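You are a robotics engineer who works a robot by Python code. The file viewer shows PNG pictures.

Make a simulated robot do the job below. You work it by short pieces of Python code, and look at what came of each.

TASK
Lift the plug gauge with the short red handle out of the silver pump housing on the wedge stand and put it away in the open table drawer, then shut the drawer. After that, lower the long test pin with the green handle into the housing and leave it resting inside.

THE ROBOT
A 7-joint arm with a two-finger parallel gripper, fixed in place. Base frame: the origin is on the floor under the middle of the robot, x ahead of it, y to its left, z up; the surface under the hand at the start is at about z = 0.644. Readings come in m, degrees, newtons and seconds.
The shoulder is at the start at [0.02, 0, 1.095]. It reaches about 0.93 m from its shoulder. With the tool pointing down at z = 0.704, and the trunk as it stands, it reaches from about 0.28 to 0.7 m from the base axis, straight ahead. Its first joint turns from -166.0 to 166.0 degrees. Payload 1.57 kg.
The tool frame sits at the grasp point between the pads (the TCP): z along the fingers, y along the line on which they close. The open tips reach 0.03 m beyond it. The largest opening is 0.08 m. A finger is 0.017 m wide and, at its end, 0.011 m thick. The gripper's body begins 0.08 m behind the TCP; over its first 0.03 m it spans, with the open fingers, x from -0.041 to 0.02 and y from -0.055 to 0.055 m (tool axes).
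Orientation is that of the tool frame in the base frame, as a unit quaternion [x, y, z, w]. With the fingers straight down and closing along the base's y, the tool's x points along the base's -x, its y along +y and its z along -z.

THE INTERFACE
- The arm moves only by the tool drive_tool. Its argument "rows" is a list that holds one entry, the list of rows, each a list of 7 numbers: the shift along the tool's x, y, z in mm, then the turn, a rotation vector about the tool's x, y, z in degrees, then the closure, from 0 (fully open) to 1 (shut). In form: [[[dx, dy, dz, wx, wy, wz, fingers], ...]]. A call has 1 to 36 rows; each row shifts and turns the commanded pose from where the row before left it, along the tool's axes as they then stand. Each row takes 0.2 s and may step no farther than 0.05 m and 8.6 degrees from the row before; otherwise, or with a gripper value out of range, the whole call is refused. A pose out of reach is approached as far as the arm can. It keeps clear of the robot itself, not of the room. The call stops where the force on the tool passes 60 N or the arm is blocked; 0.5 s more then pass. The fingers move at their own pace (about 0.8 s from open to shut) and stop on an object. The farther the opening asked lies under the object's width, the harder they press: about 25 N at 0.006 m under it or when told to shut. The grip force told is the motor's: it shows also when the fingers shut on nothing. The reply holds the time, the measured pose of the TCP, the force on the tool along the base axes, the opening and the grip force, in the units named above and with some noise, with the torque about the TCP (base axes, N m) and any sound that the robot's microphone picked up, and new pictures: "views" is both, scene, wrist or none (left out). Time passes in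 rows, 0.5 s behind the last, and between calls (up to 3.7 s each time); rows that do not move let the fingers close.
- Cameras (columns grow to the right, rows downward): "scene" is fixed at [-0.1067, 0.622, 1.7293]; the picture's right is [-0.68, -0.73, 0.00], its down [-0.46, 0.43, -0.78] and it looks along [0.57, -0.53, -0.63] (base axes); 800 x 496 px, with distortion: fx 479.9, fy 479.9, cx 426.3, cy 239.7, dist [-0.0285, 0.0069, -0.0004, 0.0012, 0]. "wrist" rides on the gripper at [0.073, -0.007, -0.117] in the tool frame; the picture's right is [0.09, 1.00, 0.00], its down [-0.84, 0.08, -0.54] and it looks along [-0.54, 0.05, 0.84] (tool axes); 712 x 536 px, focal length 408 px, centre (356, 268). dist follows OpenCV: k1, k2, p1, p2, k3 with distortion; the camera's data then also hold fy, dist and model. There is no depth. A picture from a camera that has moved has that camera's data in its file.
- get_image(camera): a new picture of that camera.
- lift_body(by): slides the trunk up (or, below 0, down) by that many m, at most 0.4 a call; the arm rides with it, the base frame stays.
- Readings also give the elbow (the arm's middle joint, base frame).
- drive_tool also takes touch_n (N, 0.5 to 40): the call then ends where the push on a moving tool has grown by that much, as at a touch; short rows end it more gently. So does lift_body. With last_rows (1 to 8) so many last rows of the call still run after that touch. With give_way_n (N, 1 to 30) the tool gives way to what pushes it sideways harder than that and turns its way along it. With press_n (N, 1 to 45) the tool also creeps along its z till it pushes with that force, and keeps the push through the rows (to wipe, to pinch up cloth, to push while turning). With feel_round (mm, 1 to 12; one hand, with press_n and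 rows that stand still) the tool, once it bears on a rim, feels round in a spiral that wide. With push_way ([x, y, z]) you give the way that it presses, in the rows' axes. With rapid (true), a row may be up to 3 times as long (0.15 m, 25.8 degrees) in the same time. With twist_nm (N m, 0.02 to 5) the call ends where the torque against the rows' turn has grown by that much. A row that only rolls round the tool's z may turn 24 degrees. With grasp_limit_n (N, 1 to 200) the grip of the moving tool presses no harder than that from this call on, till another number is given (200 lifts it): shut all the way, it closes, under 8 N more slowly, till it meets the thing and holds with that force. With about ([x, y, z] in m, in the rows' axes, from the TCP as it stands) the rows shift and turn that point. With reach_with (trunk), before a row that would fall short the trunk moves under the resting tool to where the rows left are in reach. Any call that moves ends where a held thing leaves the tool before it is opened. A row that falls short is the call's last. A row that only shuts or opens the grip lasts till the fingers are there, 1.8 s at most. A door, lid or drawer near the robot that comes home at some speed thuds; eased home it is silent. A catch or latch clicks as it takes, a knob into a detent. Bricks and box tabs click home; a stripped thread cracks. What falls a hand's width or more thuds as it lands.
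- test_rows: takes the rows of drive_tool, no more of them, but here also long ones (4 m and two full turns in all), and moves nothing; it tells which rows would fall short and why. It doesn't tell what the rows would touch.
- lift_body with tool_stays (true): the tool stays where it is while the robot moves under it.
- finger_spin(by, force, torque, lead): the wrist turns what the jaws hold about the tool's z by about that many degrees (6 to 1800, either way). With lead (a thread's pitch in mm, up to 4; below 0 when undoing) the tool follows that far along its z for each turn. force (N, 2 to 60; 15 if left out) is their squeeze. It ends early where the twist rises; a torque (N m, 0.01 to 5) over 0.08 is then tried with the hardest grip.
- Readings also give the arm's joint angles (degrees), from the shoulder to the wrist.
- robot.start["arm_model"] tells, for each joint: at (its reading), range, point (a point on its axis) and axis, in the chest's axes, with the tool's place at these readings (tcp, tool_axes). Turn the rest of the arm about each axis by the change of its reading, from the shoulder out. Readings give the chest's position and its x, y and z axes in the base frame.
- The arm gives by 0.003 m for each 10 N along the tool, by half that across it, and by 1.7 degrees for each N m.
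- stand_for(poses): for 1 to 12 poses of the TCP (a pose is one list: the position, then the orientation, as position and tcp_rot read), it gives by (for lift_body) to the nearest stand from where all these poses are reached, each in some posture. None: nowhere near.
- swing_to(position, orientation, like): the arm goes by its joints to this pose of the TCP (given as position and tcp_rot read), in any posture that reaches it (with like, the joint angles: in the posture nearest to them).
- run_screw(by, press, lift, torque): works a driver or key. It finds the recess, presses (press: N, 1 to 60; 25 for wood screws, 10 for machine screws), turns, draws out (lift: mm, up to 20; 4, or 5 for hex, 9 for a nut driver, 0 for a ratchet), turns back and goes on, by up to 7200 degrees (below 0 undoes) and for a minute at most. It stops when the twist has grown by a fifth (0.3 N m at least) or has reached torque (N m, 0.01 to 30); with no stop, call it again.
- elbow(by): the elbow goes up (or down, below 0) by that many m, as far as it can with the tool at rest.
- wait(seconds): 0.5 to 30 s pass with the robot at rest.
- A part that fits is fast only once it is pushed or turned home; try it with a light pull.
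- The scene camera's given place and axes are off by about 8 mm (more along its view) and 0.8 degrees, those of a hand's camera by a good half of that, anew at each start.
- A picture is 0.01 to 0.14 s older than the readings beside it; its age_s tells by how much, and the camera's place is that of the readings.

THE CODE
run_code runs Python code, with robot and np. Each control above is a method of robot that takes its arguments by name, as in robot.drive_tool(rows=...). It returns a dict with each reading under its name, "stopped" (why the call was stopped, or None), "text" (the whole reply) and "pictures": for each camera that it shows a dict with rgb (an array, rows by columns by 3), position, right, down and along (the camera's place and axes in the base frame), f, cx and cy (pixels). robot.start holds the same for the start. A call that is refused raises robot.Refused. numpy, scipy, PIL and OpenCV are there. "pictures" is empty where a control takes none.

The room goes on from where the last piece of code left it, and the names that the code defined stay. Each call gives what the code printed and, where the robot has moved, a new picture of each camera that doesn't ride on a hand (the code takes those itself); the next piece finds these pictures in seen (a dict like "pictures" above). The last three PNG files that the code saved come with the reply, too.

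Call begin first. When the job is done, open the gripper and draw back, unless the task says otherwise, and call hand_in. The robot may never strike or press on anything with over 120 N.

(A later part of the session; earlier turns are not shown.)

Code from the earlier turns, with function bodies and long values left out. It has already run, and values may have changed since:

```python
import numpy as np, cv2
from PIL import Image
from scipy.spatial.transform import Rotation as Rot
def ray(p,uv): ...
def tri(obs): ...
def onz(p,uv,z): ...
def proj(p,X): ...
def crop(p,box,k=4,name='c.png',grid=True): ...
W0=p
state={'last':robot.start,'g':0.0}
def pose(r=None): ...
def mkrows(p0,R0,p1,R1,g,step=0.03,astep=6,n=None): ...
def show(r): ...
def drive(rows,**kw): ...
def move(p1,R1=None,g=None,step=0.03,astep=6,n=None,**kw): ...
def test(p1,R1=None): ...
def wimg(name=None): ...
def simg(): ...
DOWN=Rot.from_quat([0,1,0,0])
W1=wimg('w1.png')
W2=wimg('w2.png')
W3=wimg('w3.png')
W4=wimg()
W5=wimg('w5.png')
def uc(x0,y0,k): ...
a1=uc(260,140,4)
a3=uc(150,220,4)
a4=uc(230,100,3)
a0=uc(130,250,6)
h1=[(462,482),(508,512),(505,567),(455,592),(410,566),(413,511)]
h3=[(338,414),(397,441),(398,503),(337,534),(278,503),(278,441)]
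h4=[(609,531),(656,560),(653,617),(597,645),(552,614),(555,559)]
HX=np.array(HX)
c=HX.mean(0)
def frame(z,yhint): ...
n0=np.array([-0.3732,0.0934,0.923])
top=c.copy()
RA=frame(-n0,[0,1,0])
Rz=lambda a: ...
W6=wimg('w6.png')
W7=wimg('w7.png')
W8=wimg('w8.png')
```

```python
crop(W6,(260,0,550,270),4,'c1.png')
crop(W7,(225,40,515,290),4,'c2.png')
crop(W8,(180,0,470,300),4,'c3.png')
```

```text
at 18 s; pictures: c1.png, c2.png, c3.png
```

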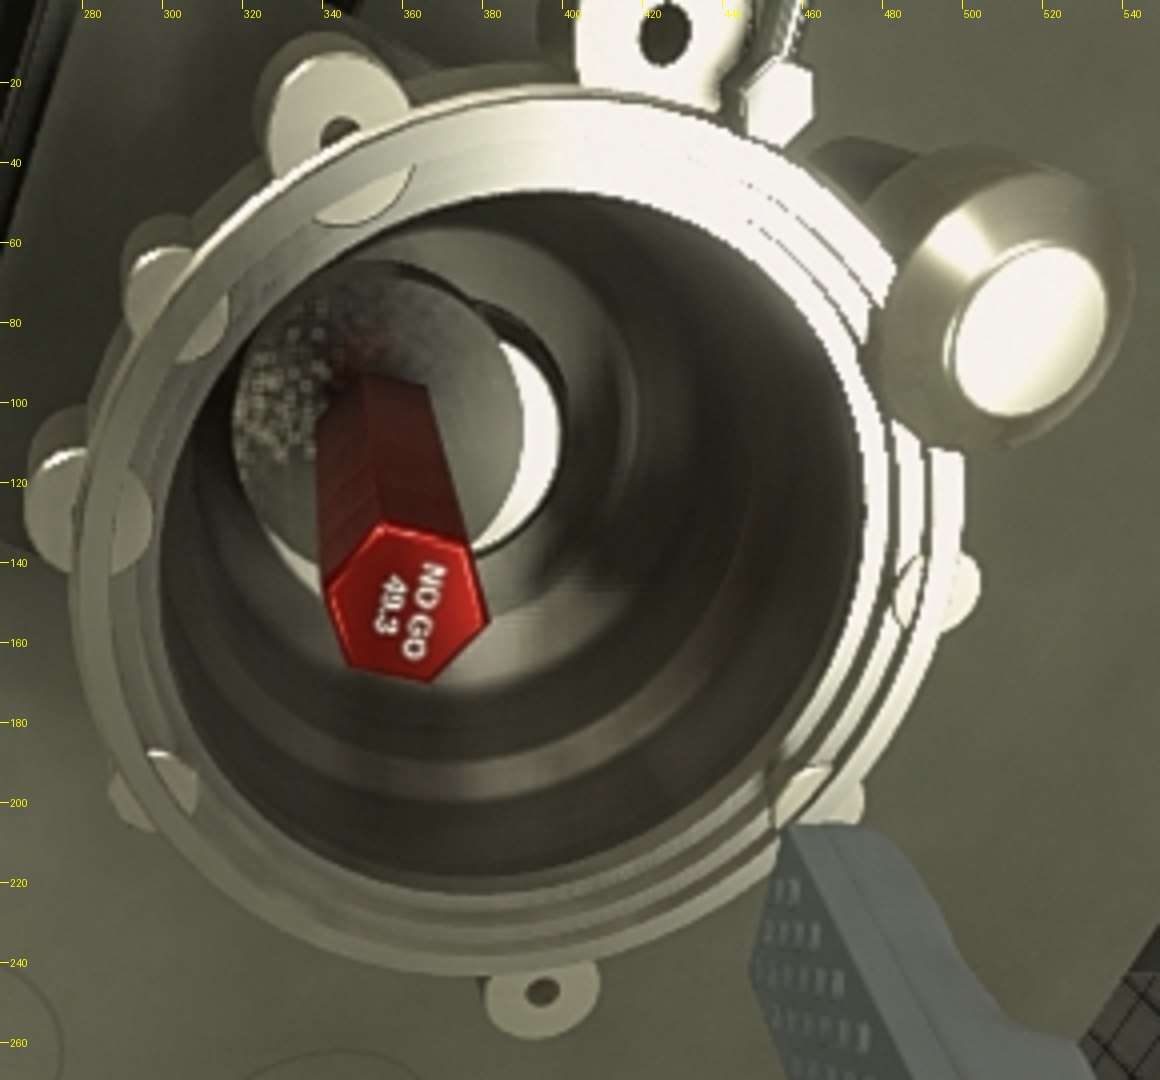

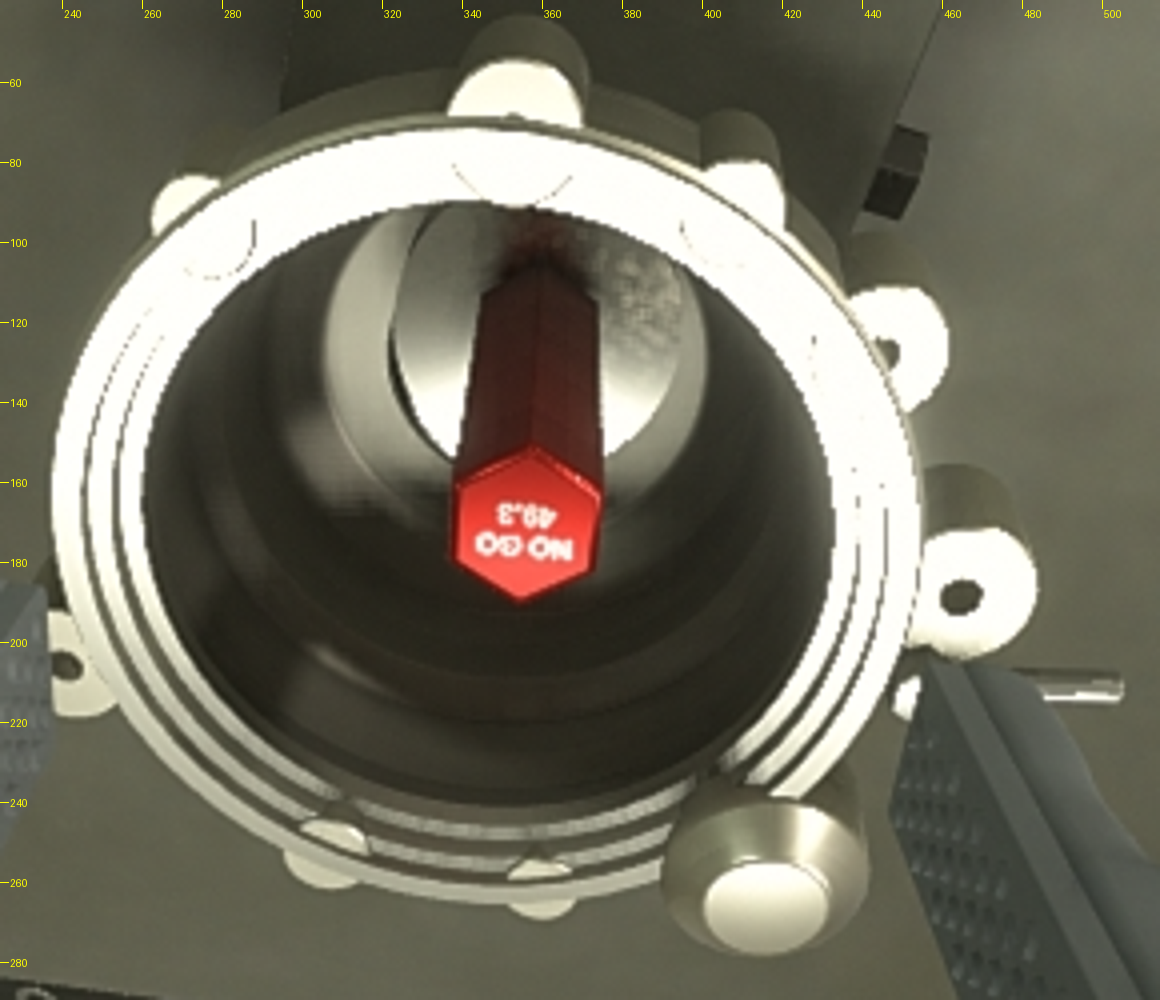

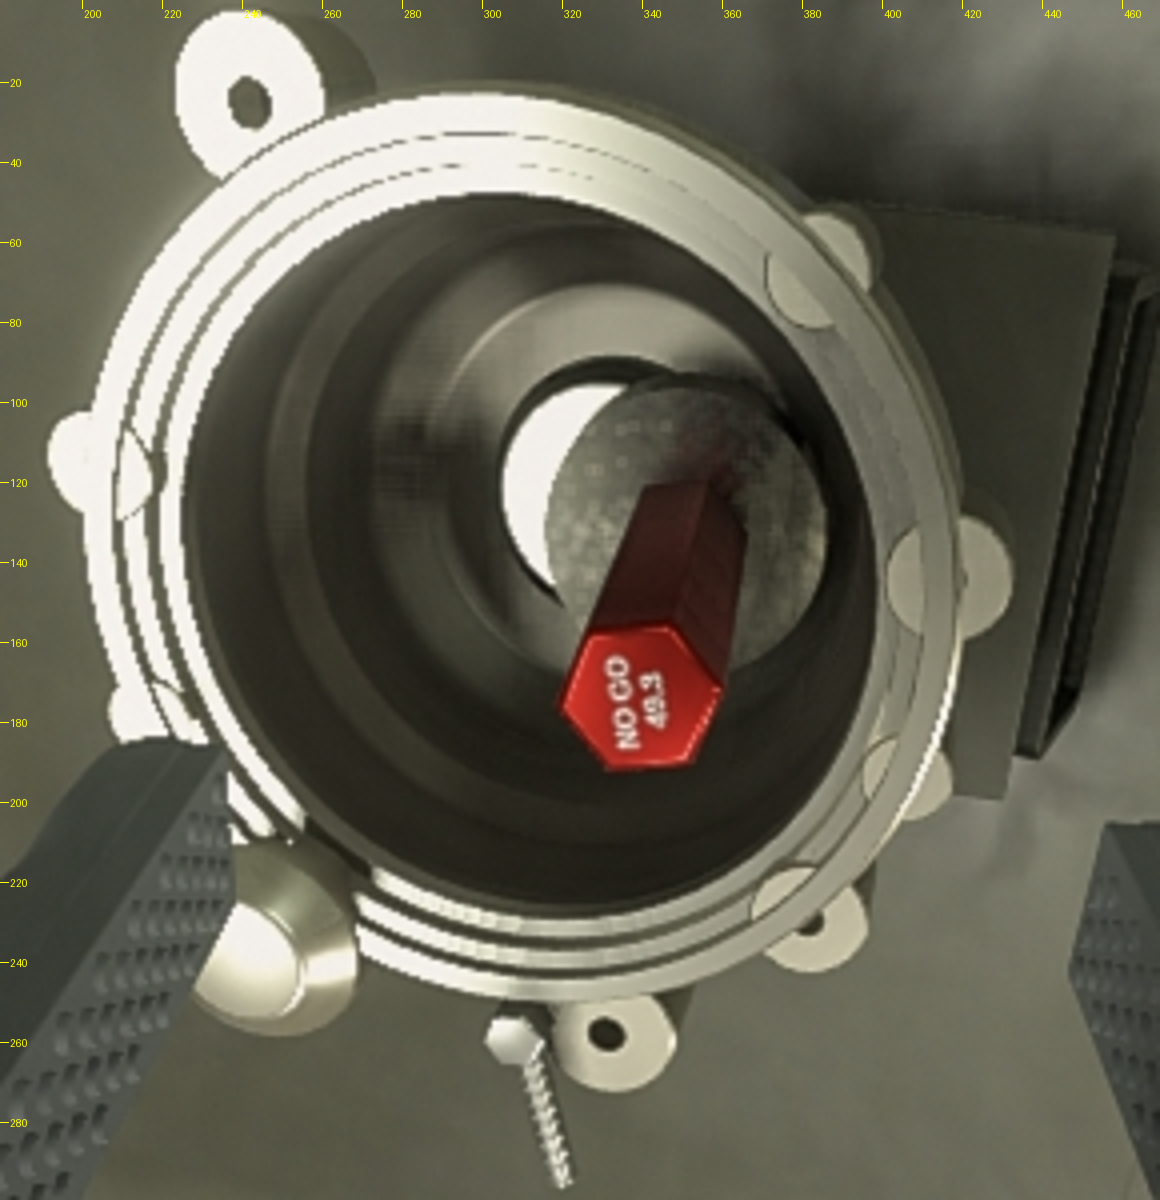

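```python
from scipy.optimize import least_squares
a5=uc(290,230,4);a6=uc(260,0,4);a7=uc(225,40,4);a8=uc(180,0,4);a2=uc(360,180,4)
h7=[(534,447),(602,493),(594,570),(520,602),(455,564),(456,485)]
h6=[(326,592),(383,521),(467,541),(490,621),(430,683),(351,666)]
h8=[(724,690),(692,764),(607,771),(560,706),(589,628),(673,622)]
h5=[(560,580),(607,600),(597,645),(535,659),(487,641),(492,598)]
OBS={}
for i in range(6):
    OBS['h%d'%i]=[(W1,a1(*h1[i])),(W3,a3(*h3[i])),(W4,a4(*h4[i])),(W5,a5(*h5[i])),(W6,a6(*h6[i])),(W7,a7(*h7[i])),(W8,a8(*h8[i]))]
OBS['lugL']=[(W1,a1(82,685)),(W4,a4(204,724)),(W2,a2(113,823)),(W5,a5(113,610)),(W6,a6(542,991)),(W7,a7(67,665)),(W8,a8(250,102))]
OBS['lugR']=[(W1,a1(740,594)),(W3,a3(730,505)),(W0,a0(671,695)),(W6,a6(666,34)),(W7,a7(961,597)),(W8,a8(607,1034))]
OBS['lugUR']=[(W1,a1(675,428)),(W3,a3(633,326)),(W0,a0(582,555)),(W6,a6(341,134)),(W7,a7(884,353)),(W8,a8(810,922))]
OBS['knob']=[(W1,a1(622,847)),(W3,a3(609,788)),(W4,a4(736,878)),(W6,a6(1031,331)),(W7,a7(766,908))]
OBS['b0']=[(W6,a6(316,425)),(W8,a8(747,535))]
OBS['b1']=[(W6,a6(364,373)),(W7,a7(597,303))]
OBS['b5']=[(W8,a8(708,479)),(W7,a7(482,295)),(W4,a4(475,456))]
OBS['gtip']=[(W0,(389,284)),(W1,(626,180)),(W3,(560,213)),(W8,(459,379))]
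def corr(p,d):
    M=np.array([p['right'],p['down'],p['along']]).T
    q=dict(p);q['position']=np.array(p['position'])+M@d[:3];M2=M@Rot.from_rotvec(d[3:6]).as_matrix()
    q['right'],q['down'],q['along']=M2.T
    return q
names=list(OBS)
def res(x):
    d=x[:6];out=[]
    for i,nm in enumerate(names):
        X=x[6+3*i:9+3*i]
        for p_,uv in OBS[nm]: out+=list(proj(corr(p_,d),X)-uv)
    out+=list(d[:3]/0.004)+list(d[3:]/0.009)
    return np.array(out)
x0=np.concatenate([np.zeros(6)]+[tri(OBS[k])[0] for k in names])
print(np.std(res(x0)))
sol=least_squares(res,x0,loss='soft_l1');DC=sol.x[:6];print(np.std(sol.fun),DC[:3]*1000,np.degrees(DC[3:]))
PT={k:sol.x[6+3*i:9+3*i] for i,k in enumerate(names)}
for k in names:print(k,PT[k],tri([(corr(p_,DC),uv) for p_,uv in OBS[k]])[1])
HX=np.array([PT['h%d'%i] for i in range(6)]);c=HX.mean(0);print('c',c,np.linalg.norm(HX-c,axis=1),np.linalg.svd(HX-c)[2][2])
for i in (0,1,5):
    v=PT['h%d'%i]-PT['b%d'%i];print(np.linalg.norm(v),v/np.linalg.norm(v))
```

```text
4.326291043461913
0.7836232411250295 [5.0397 3.3898 9.887 ] [ 0.2213 -0.3196 -0.3024]
h0 [ 0.7102 -0.0534  1.0697] [0.5, 0.5, 0.2, 0.3, 0.7, 1.0, 0.8]
h1 [ 0.7152 -0.0439  1.0704] [0.4, 0.1, 0.1, 0.6, 0.3, 0.8, 0.4]
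h2 [ 0.7249 -0.0434  1.0746] [0.5, 0.3, 0.2, 0.7, 0.4, 0.5, 0.9]
h3 [ 0.7305 -0.0527  1.0765] [0.8, 0.3, 0.3, 0.6, 0.4, 0.6, 0.6]
h4 [ 0.7254 -0.0621  1.0757] [1.1, 0.3, 0.2, 0.5, 0.6, 1.2, 1.2]
h5 [ 0.7158 -0.0626  1.0716] [1.2, 0.2, 0.1, 1.0, 0.6, 1.0, 0.7]
lugL [ 0.7738 -0.1263  1.0593] [0.8, 0.1, 0.9, 1.1, 1.4, 0.7, 0.6]
lugR [0.7446 0.0104 1.0484] [0.7, 0.2, 0.3, 0.3, 0.6, 0.8]
lugUR [ 0.7104 -0.009   1.0411] [0.9, 0.2, 0.8, 0.3, 0.7, 0.9]
knob [ 0.7972 -0.008   1.0707] [0.7, 0.4, 0.9, 0.5, 0.4]
b0 [ 0.7362 -0.0598  0.9911] [0.7, 0.7]
b1 [ 0.7403 -0.0494  0.9942] [0.0, 0.0]
b5 [ 0.7432 -0.069   0.9914] [0.4, 0.4, 0.9]
gtip [0.6798 0.216  0.9134] [0.5, 0.4, 0.3, 0.6]
c [ 0.7203 -0.053   1.0731] [0.0107 0.0108 0.0108 0.0107 0.0107 0.0107] [ 0.3438 -0.047  -0.9379]
0.08303835583126244 [-0.3133  0.0765  0.9466]
0.0804124202199586 [-0.3125  0.0685  0.9474]
0.08499384574309932 [-0.3225  0.0749  0.9436]
at 18 s; pictures: none, as the robot has not moved
```

```python
for i in range(3):
    r=robot.wait(seconds=0.5);show(r);state['last']=r
W8b=wimg()
print(W8b['position'],W8['position'],W8b['along'],W8['along'])
p0,R0=pose()
for d in (np.zeros(6),DC):
    for sy in (-1,1):
        for sx in (1,-1):
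            print(sy,sx,proj(corr(W8b,d),p0+R0.apply([sx*0.0085,sy*0.04,0.03])))
crop(W8b,(180,160,280,260),8,'c1.png');crop(W8b,(420,180,520,280),8,'c2.png')
g=lambda p_:cv2.cvtColor(p_['rgb'],cv2.COLOR_RGB2GRAY).astype(np.float32)[20:180,200:440]
print(cv2.phaseCorrelate(g(W8),g(W8b)))
```

```text
t 18.7 pos [ 0.6807 -0.051   1.1592] q [-0.622  0.758 -0.156  0.116] F [0.1, 0.1, 0.3] T [0.02, -0.03, -0.02] w 0.0801 gf 0.0 stop None
   ['mean force: [-0.08, 0.11, 0.1]']
t 19.2 pos [ 0.6807 -0.051   1.1592] q [-0.622  0.758 -0.156  0.116] F [-0.1, 0.0, -0.3] T [0.03, -0.01, 0.01] w 0.0801 gf 0.0 stop None
   ['mean force: [-0.33, 0.13, -0.19]']
t 19.7 pos [ 0.6807 -0.051   1.1592] q [-0.622  0.758 -0.156  0.116] F [-0.1, -0.1, -0.1] T [0.0, 0.0, 0.0] w 0.0801 gf 0.0 stop None
   ['mean force: [-0.06, -0.34, 0.26]']
[ 0.6276 -0.1146  1.2711] [ 0.6278 -0.1146  1.2711] [ 0.3748  0.4603 -0.8048] [ 0.3738  0.4603 -0.8053]
-1 1 [252.6194 198.5079]
-1 -1 [254.5679 237.09  ]
1 1 [456.2285 215.5215]
1 -1 [447.1958 252.3224]
-1 1 [234.8239 185.6465]
-1 -1 [237.8299 227.3684]
1 1 [451.8786 205.0204]
1 -1 [442.4972 244.7674]
((-0.6096362277323948, 0.370007565354328), 0.9807379233837128)
at 20 s; pictures: scene, c1.png, c2.png
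```

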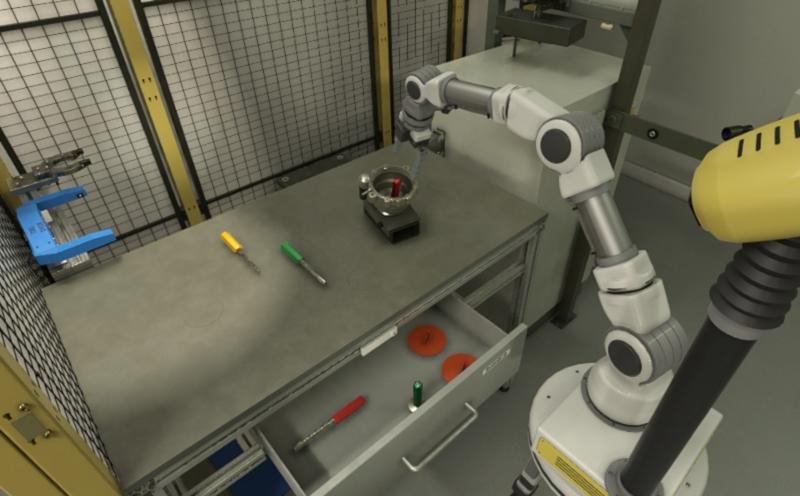

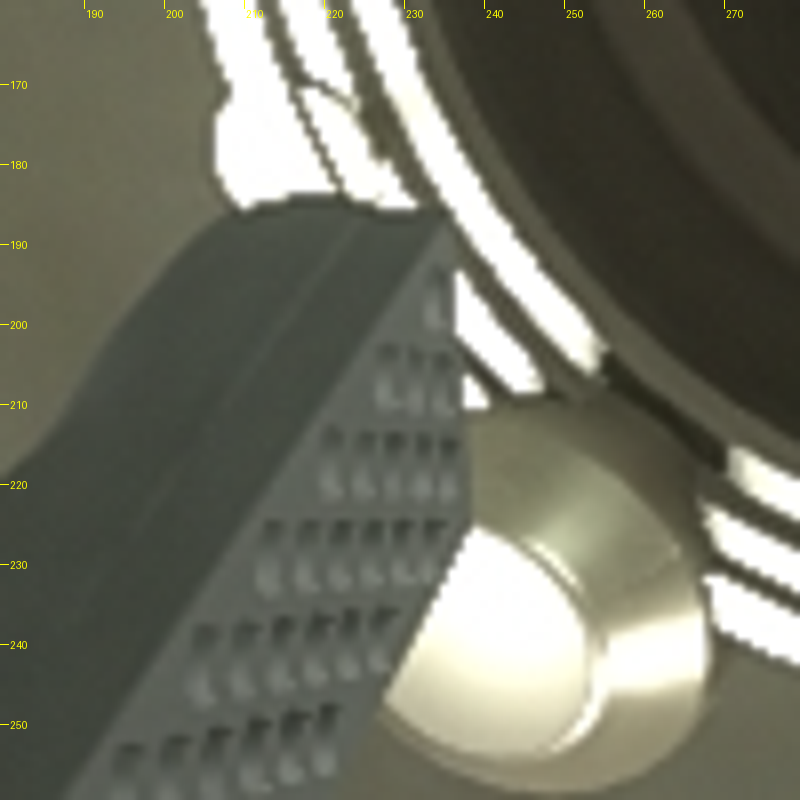

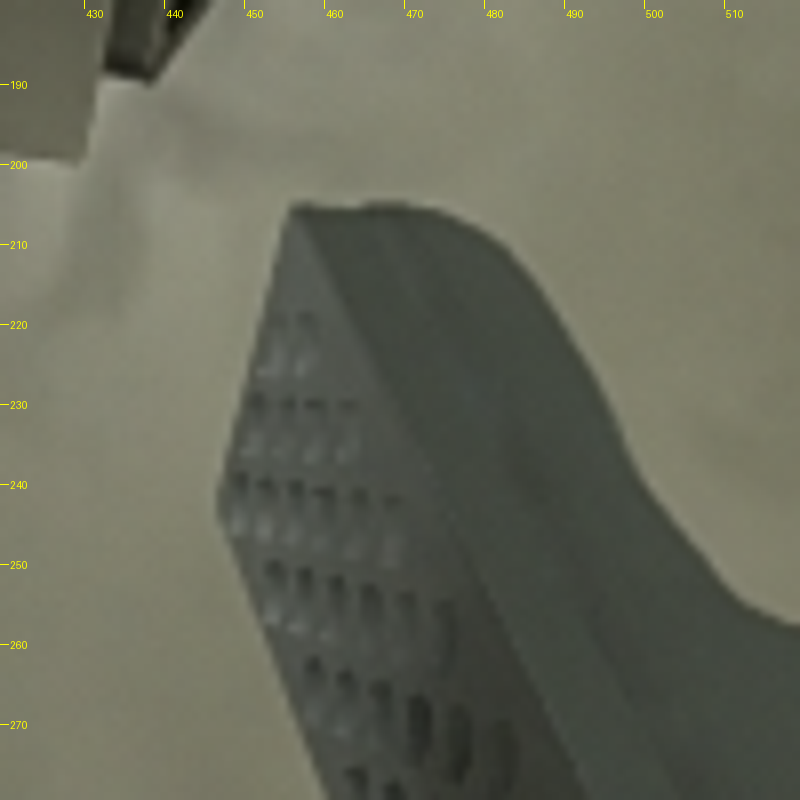

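```python
FT=[([0.0085,-0.04,0.03],(235.5,185.5)),([-0.0085,-0.04,0.03],(238,225.5)),([0.0085,0.04,0.03],(455.7,205)),([-0.0085,0.04,0.03],(446.3,242.5))]
pF,RF=pose()
def res2(x):
    out=list(res(x))
    for X,uv in FT: out+=list(1.0*(proj(corr(W8b,x[:6]),pF+RF.apply(X))-uv))
    return np.array(out)
sol=least_squares(res2,sol.x,loss='soft_l1');DC=sol.x[:6];print(np.std(sol.fun),DC[:3]*1000,np.degrees(DC[3:]),sol.fun[-8:])
PT={k:sol.x[6+3*i:9+3*i] for i,k in enumerate(names)}
HX=np.array([PT['h%d'%i] for i in range(6)]);c=HX.mean(0);print('c',c,np.linalg.svd(HX-c)[2][2])
for i in (0,1,5):
    v=PT['h%d'%i]-PT['b%d'%i];print(np.linalg.norm(v),v/np.linalg.norm(v))
C=lambda p_:corr(p_,DC)
def fitcircle(obs,c0,n0,r0,fixn=False):
    def f(x):
        n=np.array([x[3],x[4],1.]) if not fixn else np.array(n0);n=n/np.linalg.norm(n);out=[]
        for p_,uv in obs:
            o,d=ray(C(p_),uv);X=o+d*((x[:3]-o)@n)/(d@n);out.append((np.linalg.norm(X-x[:3])-x[5])*1000)
        return out
    s_=least_squares(f,[*c0,n0[0]/n0[2],n0[1]/n0[2],r0],loss='soft_l1');x=s_.x;n=np.array([x[3],x[4],1.]) if not fixn else np.array(n0)
    return x[:3],n/np.linalg.norm(n),x[5],np.std(s_.fun)
outer=[(W7,a7(*q)) for q in [(53,500),(920,520),(490,906),(160,775),(860,722),(400,132),(130,270)]]+[(W6,a6(*q)) for q in [(75,620),(470,975),(720,890),(560,98),(220,890),(170,310)]]+[(W8,a8(*q)) for q in [(85,540),(490,93),(560,1000),(130,310),(700,150),(900,830),(950,520)]]+[(W5,a5(*q)) for q in [(122,560),(430,717),(430,345),(200,665)]]+[(W1,a1(*q)) for q in [(92,580),(400,868),(709,570),(400,297)]]
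print('outer',fitcircle(outer,[.75,-.06,1.055],n0,0.06))
inner=[(W7,a7(*q)) for q in [(145,495),(835,530),(490,200),(240,290),(720,292)]]+[(W6,a6(*q)) for q in [(550,190),(865,490),(160,570),(760,265),(300,280)]]+[(W8,a8(*q)) for q in [(182,520),(500,194),(560,917),(878,580),(740,285),(270,305)]]+[(W1,a1(*q)) for q in [(153,575),(645,570),(400,346)]]
print('inner',fitcircle(inner,[.75,-.06,1.055],n0,0.05))
disc=[(W6,a6(*q)) for q in [(233,420),(524,430),(380,277),(490,527),(275,535),(480,320)]]+[(W8,a8(*q)) for q in [(545,530),(828,530),(690,388),(590,420),(775,652),(562,600)]]+[(W7,a7(*q)) for q in [(395,310),(683,310),(440,445),(640,425)]]+[(W4,a4(*q)) for q in [(412,480),(608,480),(465,563)]]
print('disc',fitcircle(disc,[.745,-.06,.99],n0,0.025))
hole=[(W6,a6(*q)) for q in [(566,420),(480,300),(520,530)]]+[(W8,a8(*q)) for q in [(500,480),(610,355),(535,385),(555,600)]]+[(W4,a4(*q)) for q in [(388,500),(470,586)]]+[(W7,a7(*q)) for q in [(388,340)]]
print('hole',fitcircle(hole,[.76,-.06,.98],n0,0.025,True))
```

```text
0.8690869622027038 [4.6399 3.6742 9.8663] [ 0.2624 -0.2511 -0.2787] [-0.1032 -0.2948  0.3476  1.4711 -3.3067 -0.4528 -3.3191  1.8178]
c [ 0.7203 -0.0531  1.0732] [ 0.341  -0.0439 -0.939 ]
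0.08297243716546764 [-0.3126  0.0753  0.9469]
0.08030868101043705 [-0.3117  0.0678  0.9478]
0.08489996997835755 [-0.3219  0.0743  0.9439]
outer (array([ 0.7498, -0.0604,  1.053 ]), array([-0.2311,  0.0501,  0.9716]), np.float64(0.06439151526630298), np.float64(1.1116266260335574))
inner (array([ 0.7504, -0.0604,  1.0467]), array([-0.2238,  0.0662,  0.9724]), np.float64(0.05229708147791033), np.float64(0.52316818757079))
disc (array([ 0.7462, -0.0595,  0.9942]), array([-0.4326,  0.0496,  0.9002]), np.float64(0.024578534340591585), np.float64(0.7180929499835523))
hole (array([ 0.7674, -0.0645,  0.9722]), array([-0.3732,  0.0934,  0.923 ]), np.float64(0.023946522367918492), np.float64(0.8745418352493957))
at 20 s; pictures: none, as the robot has not moved
```

```python
nP=np.array([-0.316,0.0725,0.946]);nP/=np.linalg.norm(nP);top=c.copy()
nH=np.array([-0.228,0.058,0.972]);nH/=np.linalg.norm(nH);cH=np.array([0.750,-0.0604,1.053])
yh=(PT['h1']+PT['h2']-PT['h4']-PT['h5'])
RG=frame(-nP,yh)
def go(p1,R1=None,g=None,tol=0.0007,**kw):
    r=move(p1,R1,g,**kw)
    for i in range(2):
        if r['stopped']:break
        p0,R0=pose()
        if np.linalg.norm(p0-p1)<tol and (R1 is None or (R0.inv()*R1).magnitude()<0.006):break
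        r=move(p1,R1,g,n=1)
    return r
r=move(top+nP*0.085,RG,astep=8)
r=go(top+nP*0.045,RG,g=0.47)
W9=wimg()
def mark(p_,pts,name,box=None,k=2,lines=()):
    from PIL import ImageDraw
    if box is None: box=(0,0,p_['rgb'].shape[1],p_['rgb'].shape[0])
    x0,y0,x1,y1=box
    im=Image.fromarray(p_['rgb']).crop(box).resize(((x1-x0)*k,(y1-y0)*k),Image.BICUBIC);d=ImageDraw.Draw(im)
    f=lambda X:tuple((proj(p_,X)-[x0,y0]+.5)*k)
    for X in pts:
        u,v=f(X);d.ellipse([u-2,v-2,u+2,v+2],outline=(0,255,255))
    for L in lines: d.line([f(X) for X in L],fill=(255,0,255))
    im.save(name)
p0,R0=pose()
mark(C(W9),list(HX),'c1.png',(180,40,540,360),3,lines=[[p0+R0.apply([0,0,z]) for z in (0.0,0.045,0.13)]])
```

```text
t 22.2 pos [ 0.6945 -0.0457  1.1536] q [-0.015  0.986 -0.04   0.158] F [0.4, 0.3, 0.9] T [0.0, 0.0, -0.01] w 0.0801 gf 0.1 stop None
t 23.1 pos [ 0.7063 -0.0506  1.1154] q [-0.015  0.986 -0.04   0.158] F [0.6, 0.8, 0.5] T [0.01, -0.03, -0.01] w 0.0418 gf 0.0 stop None
t 23.7 pos [ 0.7047 -0.0504  1.1163] q [-0.019  0.986 -0.036  0.162] F [0.4, 0.6, -0.7] T [-0.02, 0.0, 0.02] w 0.0418 gf 0.1 stop None
t 24.3 pos [ 0.7064 -0.049   1.1156] q [-0.021  0.986 -0.042  0.161] F [0.2, -0.2, -0.7] T [-0.02, 0.01, -0.03] w 0.0418 gf 0.1 stop None
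at 24 s; pictures: scene, c1.png
```

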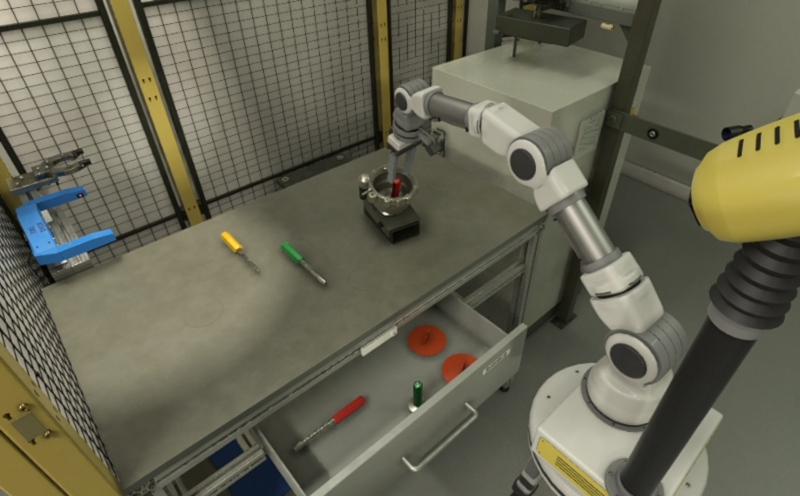

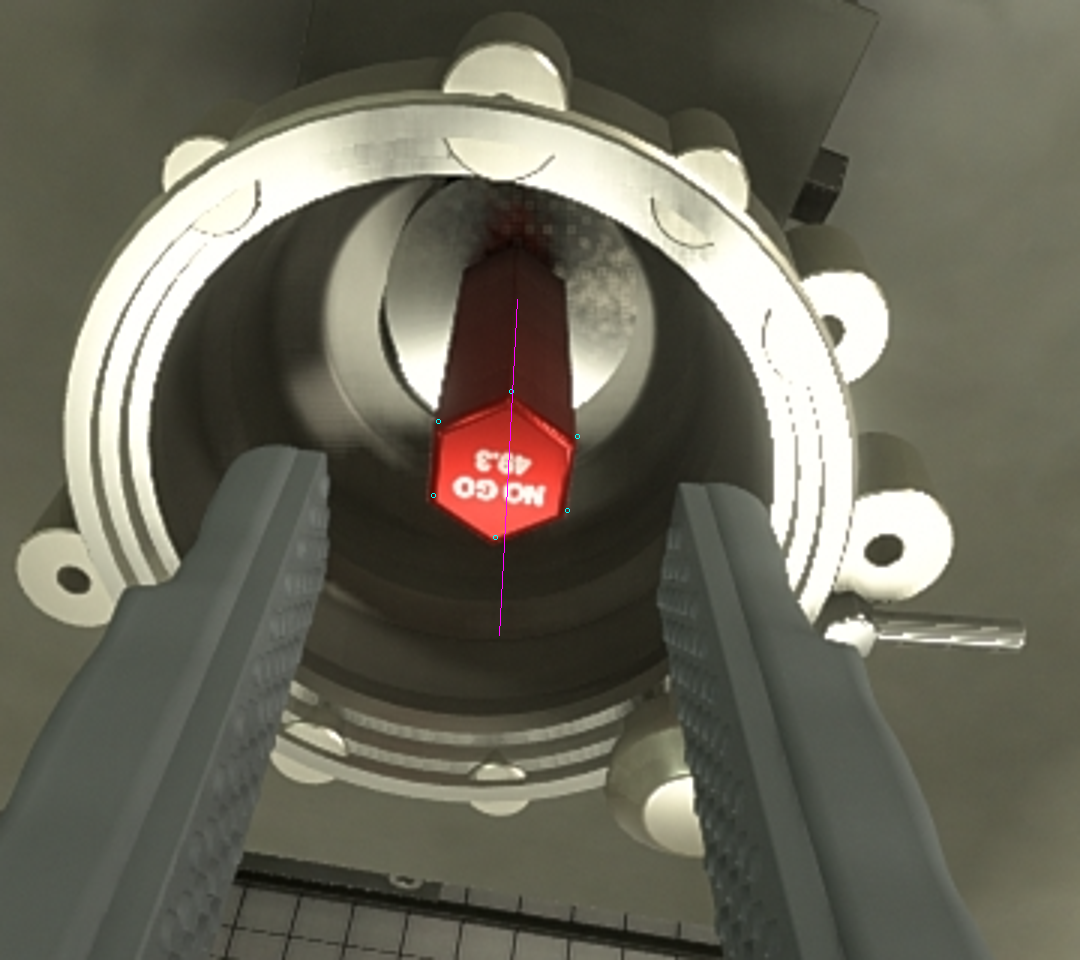

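```python
r=move(top-nP*0.008+np.array([0.0005,0,0]),RG,g=0.55,step=0.01,touch_n=5)
W10=wimg('w10.png')
```

```text
t 26.8 pos [ 0.7222 -0.0544  1.0656] q [-0.017  0.987 -0.039  0.158] F [-0.2, -0.1, -0.3] T [-0.01, 0.01, 0.02] w 0.0359 gf 0.1 stop None
at 27 s; pictures: scene, w10.png
```

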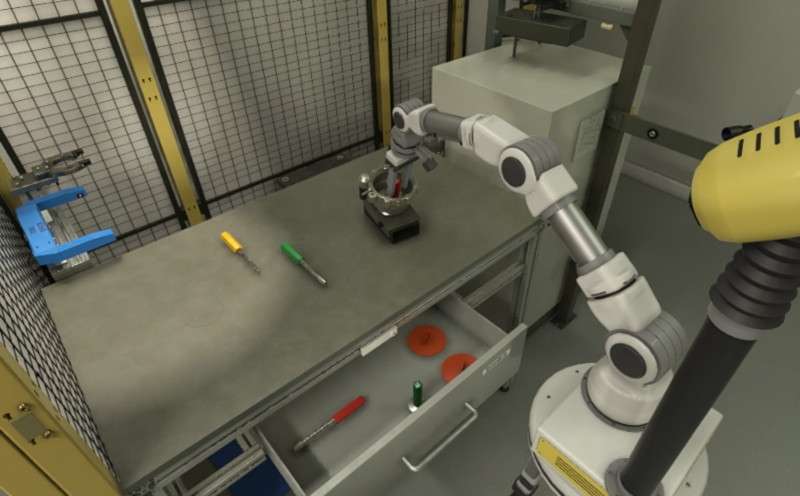

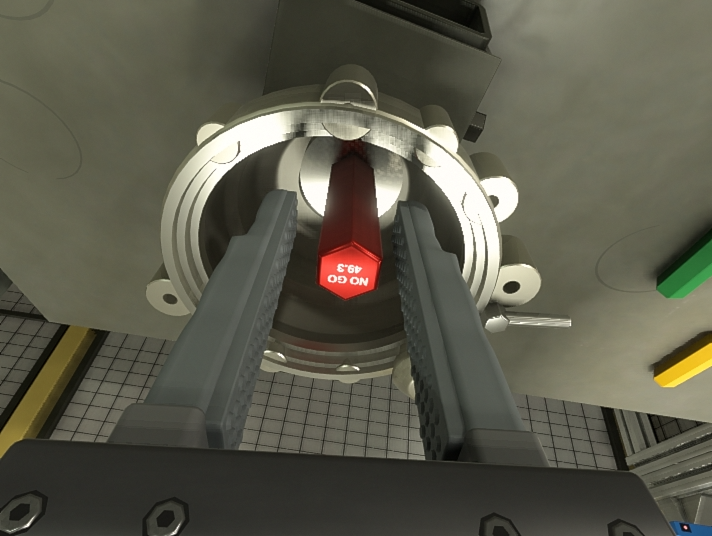

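```python
r=drive([[0,1.4,0,0,0,0,0.55]])
r=drive([[0,0,0,0,0,0,1.0],[0,0,0,0,0,0,1.0],[0,0,0,0,0,0,1.0]])
p0,R0=pose()
r=move(p0+np.array([0.001,0,0.02]),step=0.005,touch_n=8)
r=robot.wait(seconds=0.6);show(r);state['last']=r
W11=wimg('w11.png')
```

```text
t 27.3 pos [ 0.7241 -0.0527  1.066 ] q [-0.017  0.987 -0.039  0.158] F [0.2, 0.6, -0.5] T [-0.04, 0.0, -0.02] w 0.0359 gf 0.0 stop None
t 28.3 pos [ 0.7241 -0.0528  1.0661] q [-0.015  0.986 -0.04   0.159] F [0.1, 0.6, -0.9] T [0.02, -0.01, 0.0] w 0.0228 gf 25.2 stop None
   ['mean force: [0.03, -0.17, 0.3]']
t 29.8 pos [ 0.7246 -0.0513  1.0851] q [-0.016  0.987 -0.04   0.157] F [-0.3, -0.2, -2.7] T [0.02, 0.08, -0.01] w 0.0228 gf 24.8 stop None
t 30.4 pos [ 0.7248 -0.0513  1.085 ] q [-0.015  0.987 -0.04   0.156] F [0.5, -0.5, -3.5] T [0.01, 0.04, -0.03] w 0.0228 gf 25.3 stop None
   ['mean force: [0.06, 0.07, -3.6]']
at 30 s; pictures: scene, w11.png
```

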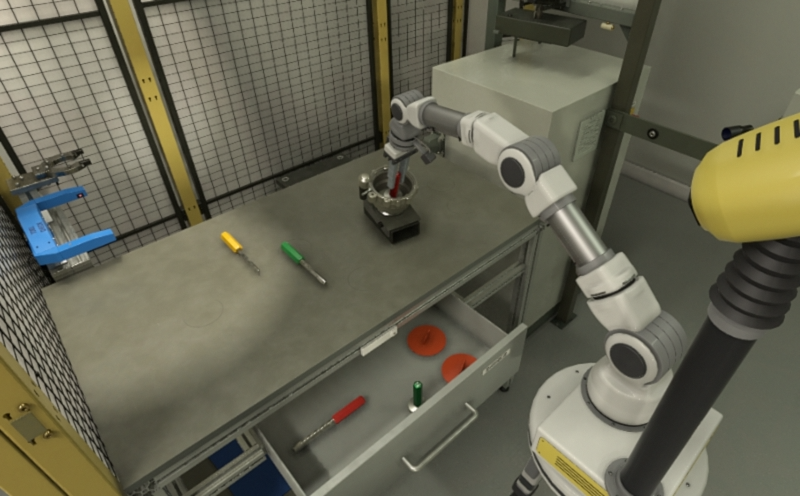

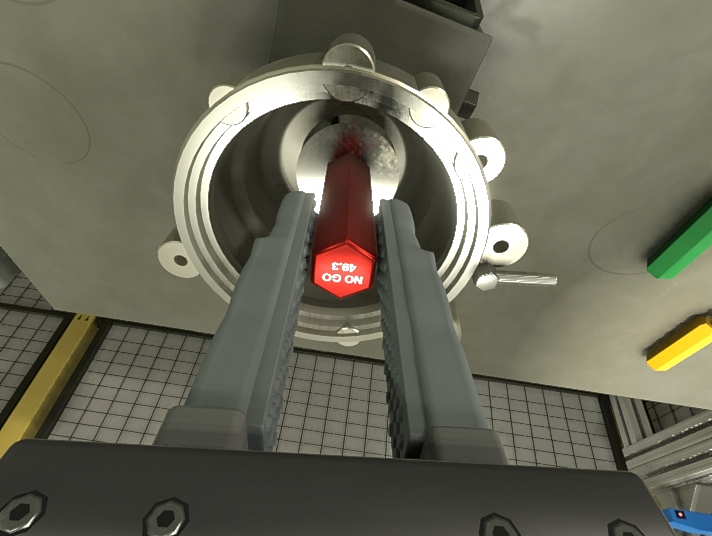

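```python
r=move([0.722,-0.052,1.15],step=0.01,touch_n=6)
r=move([0.69,-0.045,1.21],step=0.015)
W12=wimg('w12.png')
```

```text
t 33.4 pos [ 0.7222 -0.0532  1.1508] q [-0.015  0.987 -0.04   0.156] F [0.9, -0.2, -3.8] T [-0.03, 0.08, 0.04] w 0.0228 gf 24.8 stop None
t 34.9 pos [ 0.6895 -0.0455  1.2096] q [-0.015  0.987 -0.04   0.156] F [0.3, -0.1, -4.0] T [0.0, 0.11, 0.02] w 0.0228 gf 24.1 stop None
at 35 s; pictures: scene, w12.png
```

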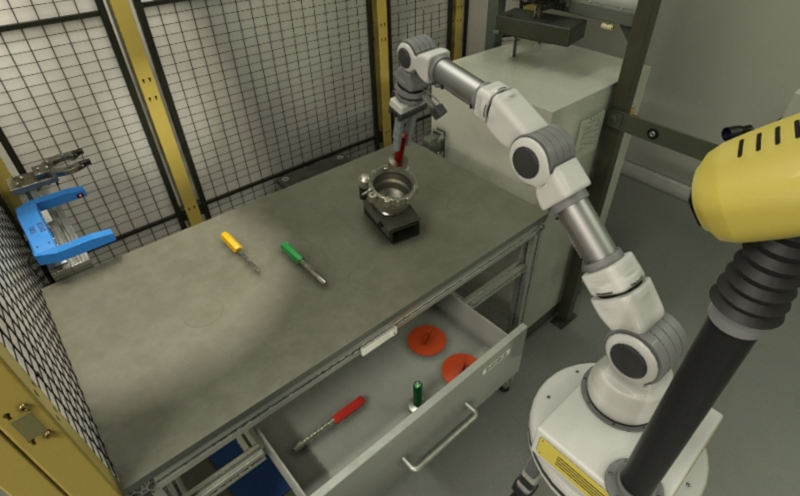

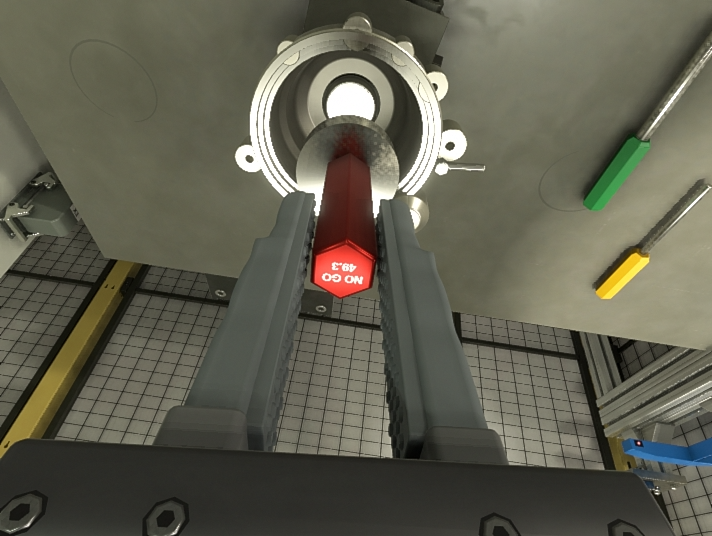

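```python
r=move([0.42,0.05,1.15],DOWN,step=0.025)
r=move([0.41,0.05,1.12],DOWN*Rz(-80),astep=7)
r=robot.wait(seconds=0.5);state['last']=r
D1=wimg('d1.png');S1=simg()
r=move([0.41,0.30,1.12],DOWN,step=0.025,astep=7)
r=move([0.41,0.32,1.12],DOWN*Rz(80),astep=7)
r=robot.wait(seconds=0.5);state['last']=r
D2=wimg('d2.png');S2=simg()
print(D1['along'],D2['along'])
```

```text
t 37.7 pos [0.4188 0.053  1.1501] q [0.    1.    0.    0.002] F [0.6, 0.4, -2.5] T [-0.04, 0.06, -0.01] w 0.0228 gf 24.8 stop None
t 40.5 pos [0.41   0.0471 1.117 ] q [-0.641  0.767  0.     0.001] F [0.5, -0.5, -3.7] T [0.01, -0.02, -0.01] w 0.0228 gf 25.0 stop None
t 43.8 pos [0.4085 0.3001 1.1192] q [-0.003  1.     0.    -0.002] F [-1.0, -0.6, -3.4] T [0.0, 0.01, 0.01] w 0.0228 gf 24.8 stop None
t 46.6 pos [0.4119 0.3201 1.1214] q [0.644 0.765 0.002 0.004] F [-0.3, 0.2, -3.3] T [0.0, 0.01, -0.02] w 0.0228 gf 24.5 stop None
[ 0.0485  0.5391 -0.8408] [ 0.1454 -0.5264 -0.8377]
at 47 s; pictures: scene, d1.png, d2.png
```

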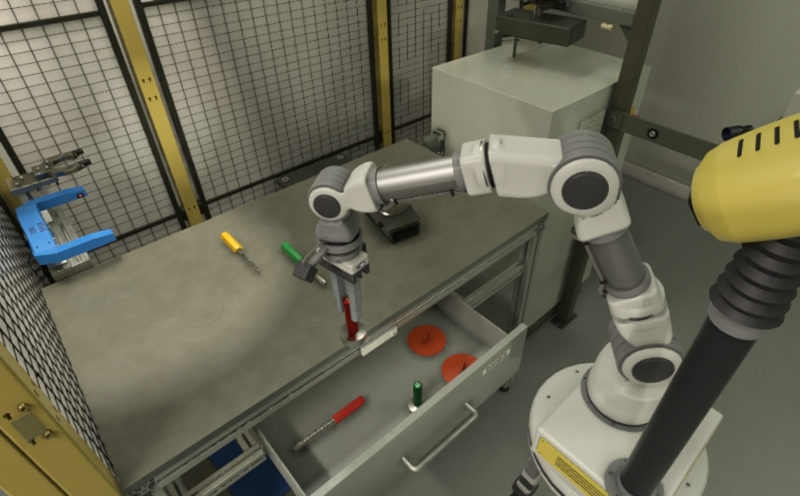

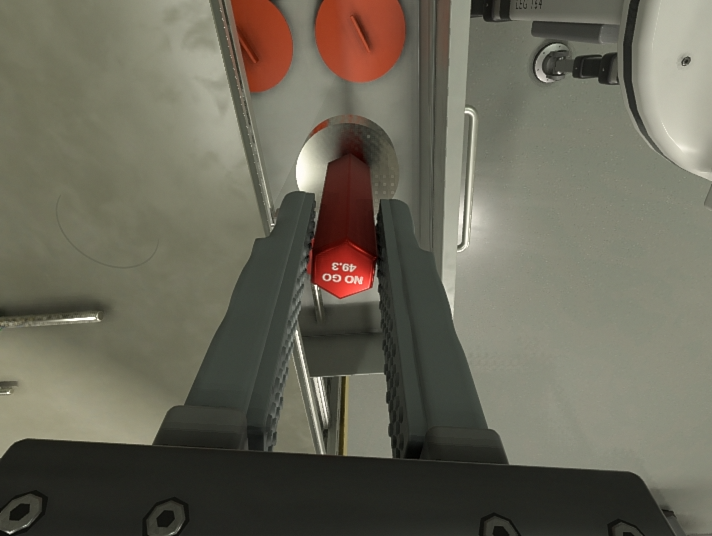

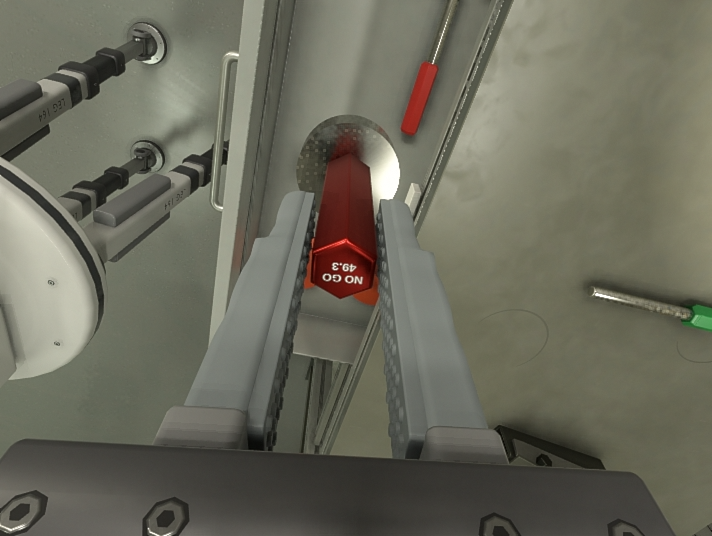

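```python
RB=Rot.from_rotvec([0,np.radians(12),0])*DOWN
test([0.33,0.30,1.12],RB)
r=move([0.33,0.30,1.12],RB,step=0.025,astep=7)
r=robot.wait(seconds=0.5);state['last']=r
D3=wimg('d3.png');S3=simg()
r=move([0.33,0.08,1.12],RB,step=0.025,astep=7)
r=robot.wait(seconds=0.5);state['last']=r
D4=wimg('d4.png');S4=simg()
```

```text
every row is in reach
t 49.9 pos [0.3298 0.3005 1.1209] q [ 0.001  0.995  0.    -0.104] F [0.1, -0.4, -3.7] T [-0.02, -0.07, 0.03] w 0.0228 gf 25.7 stop None
t 52.6 pos [0.3317 0.0784 1.1159] q [-0.002  0.994  0.003 -0.107] F [-0.7, 0.3, -4.0] T [-0.01, -0.06, 0.01] w 0.0228 gf 25.1 stop None
at 53 s; pictures: scene, d3.png, d4.png
```

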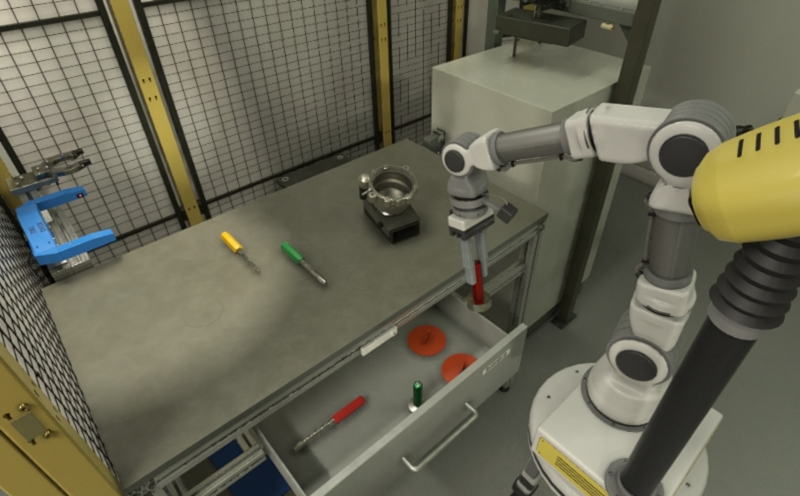

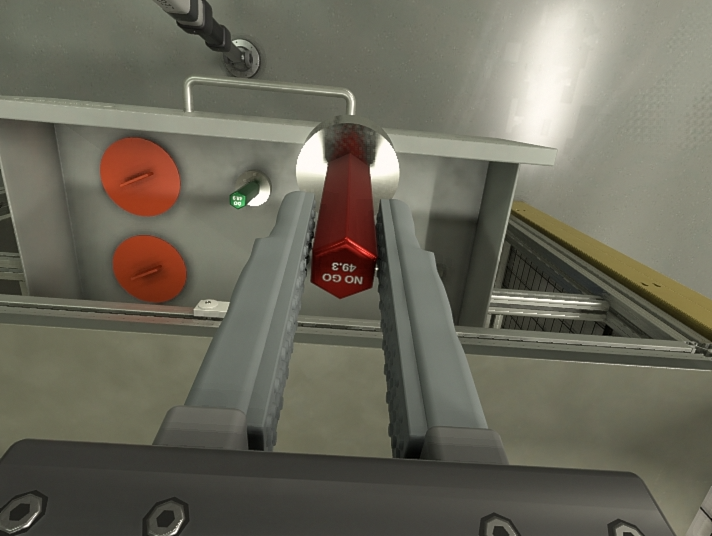

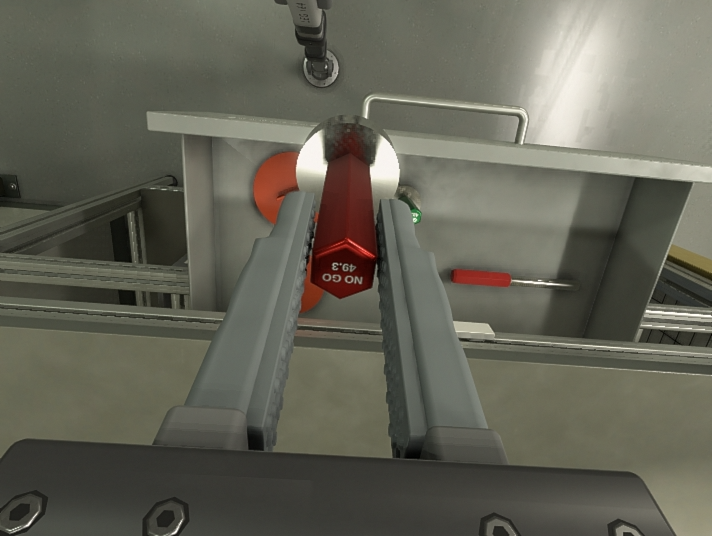

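```python
T=lambda *o:tri([(C(p_),uv) for p_,uv in o])
Q={}
for nm,o in {
'handleL':[(D3,(189,79)),(D4,(369,97)),(D1,(474,110)),(D2,(216,207))],
'handleR':[(D3,(351,94)),(D4,(524,112)),(D1,(467,247)),(D2,(228,57))],
'green top':[(D3,(238,200)),(D4,(415,216)),(W0,(374,74))],
'red end':[(D4,(452,276)),(W0,(413,135)),(D2,(408,133))],
'red junction':[(D4,(510,280)),(W0,(461,138)),(D2,(429,65))],
'front in R':[(D3,(554,165)),(W0,(633,43))],
'front out R':[(D3,(556,150)),(W0,(636,31))],
'side R':[(D3,(517,163)),(W0,(599,42)),(D4,(692,183))],
'disc1':[(D3,(141,177)),(W0,(281,56)),(D1,(360,35))],
'disc2':[(D3,(149,269)),(W0,(282,138))],
'label R':[(D4,(494,337)),(W0,(427,163))],
'label L':[(D3,(194,314)),(W0,(358,158))],
'gtip':[(D1,(100,317)),(D2,(591,292)),(W8,(459,379)),(W1,(626,180))],
}.items():
    Q[nm],e=T(*o);print(nm,Q[nm],e)
for z in (0.88,0.90,0.91):
    print(z,[onz(C(p_),uv,z) for p_,uv in [(D3,(0,323)),(D3,(711,368)),(D4,(0,327)),(D4,(711,374)),(D1,(209,0)),(D2,(513,0)),(W0,(0,135)),(W0,(711,198))]])
print([onz(C(D4),uv,Q['front in R'][2]) for uv in [(147,113),(148,130),(711,182),(711,167)]])
```

```text
handleL [0.2667 0.0994 0.6998] [0.8, 2.3, 1.5, 1.9]
handleR [0.2644 0.2947 0.6982] [1.9, 1.4, 0.3, 1.1]
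green top [0.3978 0.1675 0.7434] [1.4, 2.7, 2.9]
red end [0.5061 0.257  0.6512] [1.5, 2.9, 1.6]
red junction [0.5015 0.3461 0.6597] [1.1, 2.2, 1.1]
front in R [0.319  0.5159 0.8031] [0.6, 0.6]
front out R [0.3044 0.5195 0.7924] [0.4, 0.4]
side R [0.3243 0.5    0.7432] [1.4, 1.8, 0.5]
disc1 [0.3989 0.007  0.6521] [0.9, 4.3, 4.2]
disc2 [0.54   0.0042 0.6479] [0.6, 0.6]
label R [0.497  0.2532 0.853 ] [0.9, 0.9]
label L [0.4998 0.1495 0.8548] [0.4, 0.4]
gtip [0.6797 0.2187 0.9114] [2.6, 1.9, 1.2, 0.8]
0.88 [array([ 0.5125, -0.0326,  0.88  ]), array([0.505 , 0.6992, 0.88  ]), array([ 0.5121, -0.2425,  0.88  ]), array([0.5057, 0.4801, 0.88  ]), array([ 0.5076, -0.0323,  0.88  ]), array([0.5038, 0.4161, 0.88  ]), array([ 0.5063, -0.348 ,  0.88  ]), array([0.5017, 0.6775, 0.88  ])]
0.9 [array([ 0.5001, -0.0144,  0.9   ]), array([0.493 , 0.6772, 0.9   ]), array([ 0.4996, -0.2246,  0.9   ]), array([0.4935, 0.4576, 0.9   ]), array([ 0.5014, -0.0315,  0.9   ]), array([0.4978, 0.4143, 0.9   ]), array([ 0.4995, -0.3312,  0.9   ]), array([0.495 , 0.6585, 0.9   ])]
0.91 [array([ 0.4939, -0.0052,  0.91  ]), array([0.4871, 0.6662, 0.91  ]), array([ 0.4934, -0.2156,  0.91  ]), array([0.4875, 0.4463, 0.91  ]), array([ 0.4983, -0.0311,  0.91  ]), array([0.4948, 0.4134, 0.91  ]), array([ 0.4961, -0.3228,  0.91  ]), array([0.4917, 0.649 , 0.91  ])]
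[array([ 0.3047, -0.1207,  0.8031]), array([ 0.3207, -0.121 ,  0.8031]), array([0.3174, 0.4688, 0.8031]), array([0.3023, 0.4625, 0.8031])]
at 53 s; pictures: none, as the robot has not moved
```

```python
RD=DOWN*Rz(90)
test([0.405,0.30,1.05],RD)
r=move([0.405,0.30,1.05],RD,step=0.025,astep=7)
test([0.405,0.30,0.73],RD)
r=go([0.405,0.30,0.90],RD,step=0.02)
print(r['joint angles'],r['elbow'])
D5=wimg('d5.png')
```

```text
every row is in reach
t 56.1 pos [0.4063 0.2998 1.054 ] q [0.709 0.705 0.002 0.001] F [-0.7, 0.6, -3.6] T [0.0, 0.0, 0.01] w 0.0228 gf 24.9 stop None
every row is in reach
t 58.1 pos [0.4032 0.2988 0.899 ] q [ 0.705  0.709 -0.002  0.002] F [0.4, -0.1, -3.7] T [0.01, 0.0, 0.03] w 0.0228 gf 24.9 stop None
t 58.5 pos [0.4043 0.3013 0.9009] q [0.709 0.706 0.002 0.001] F [0.0, -0.6, -3.3] T [0.01, -0.02, -0.03] w 0.0228 gf 25.1 stop None
t 59.1 pos [0.4055 0.2999 0.8992] q [ 0.704  0.71  -0.003  0.001] F [0.0, 0.9, -4.0] T [-0.03, 0.02, 0.03] w 0.0228 gf 25.3 stop None
[-38.4, 37.0, -0.6, 102.8, 0.4, 40.5, 127.3] [0.2102, 0.1521, 1.3615]
at 59 s; pictures: scene, d5.png
```

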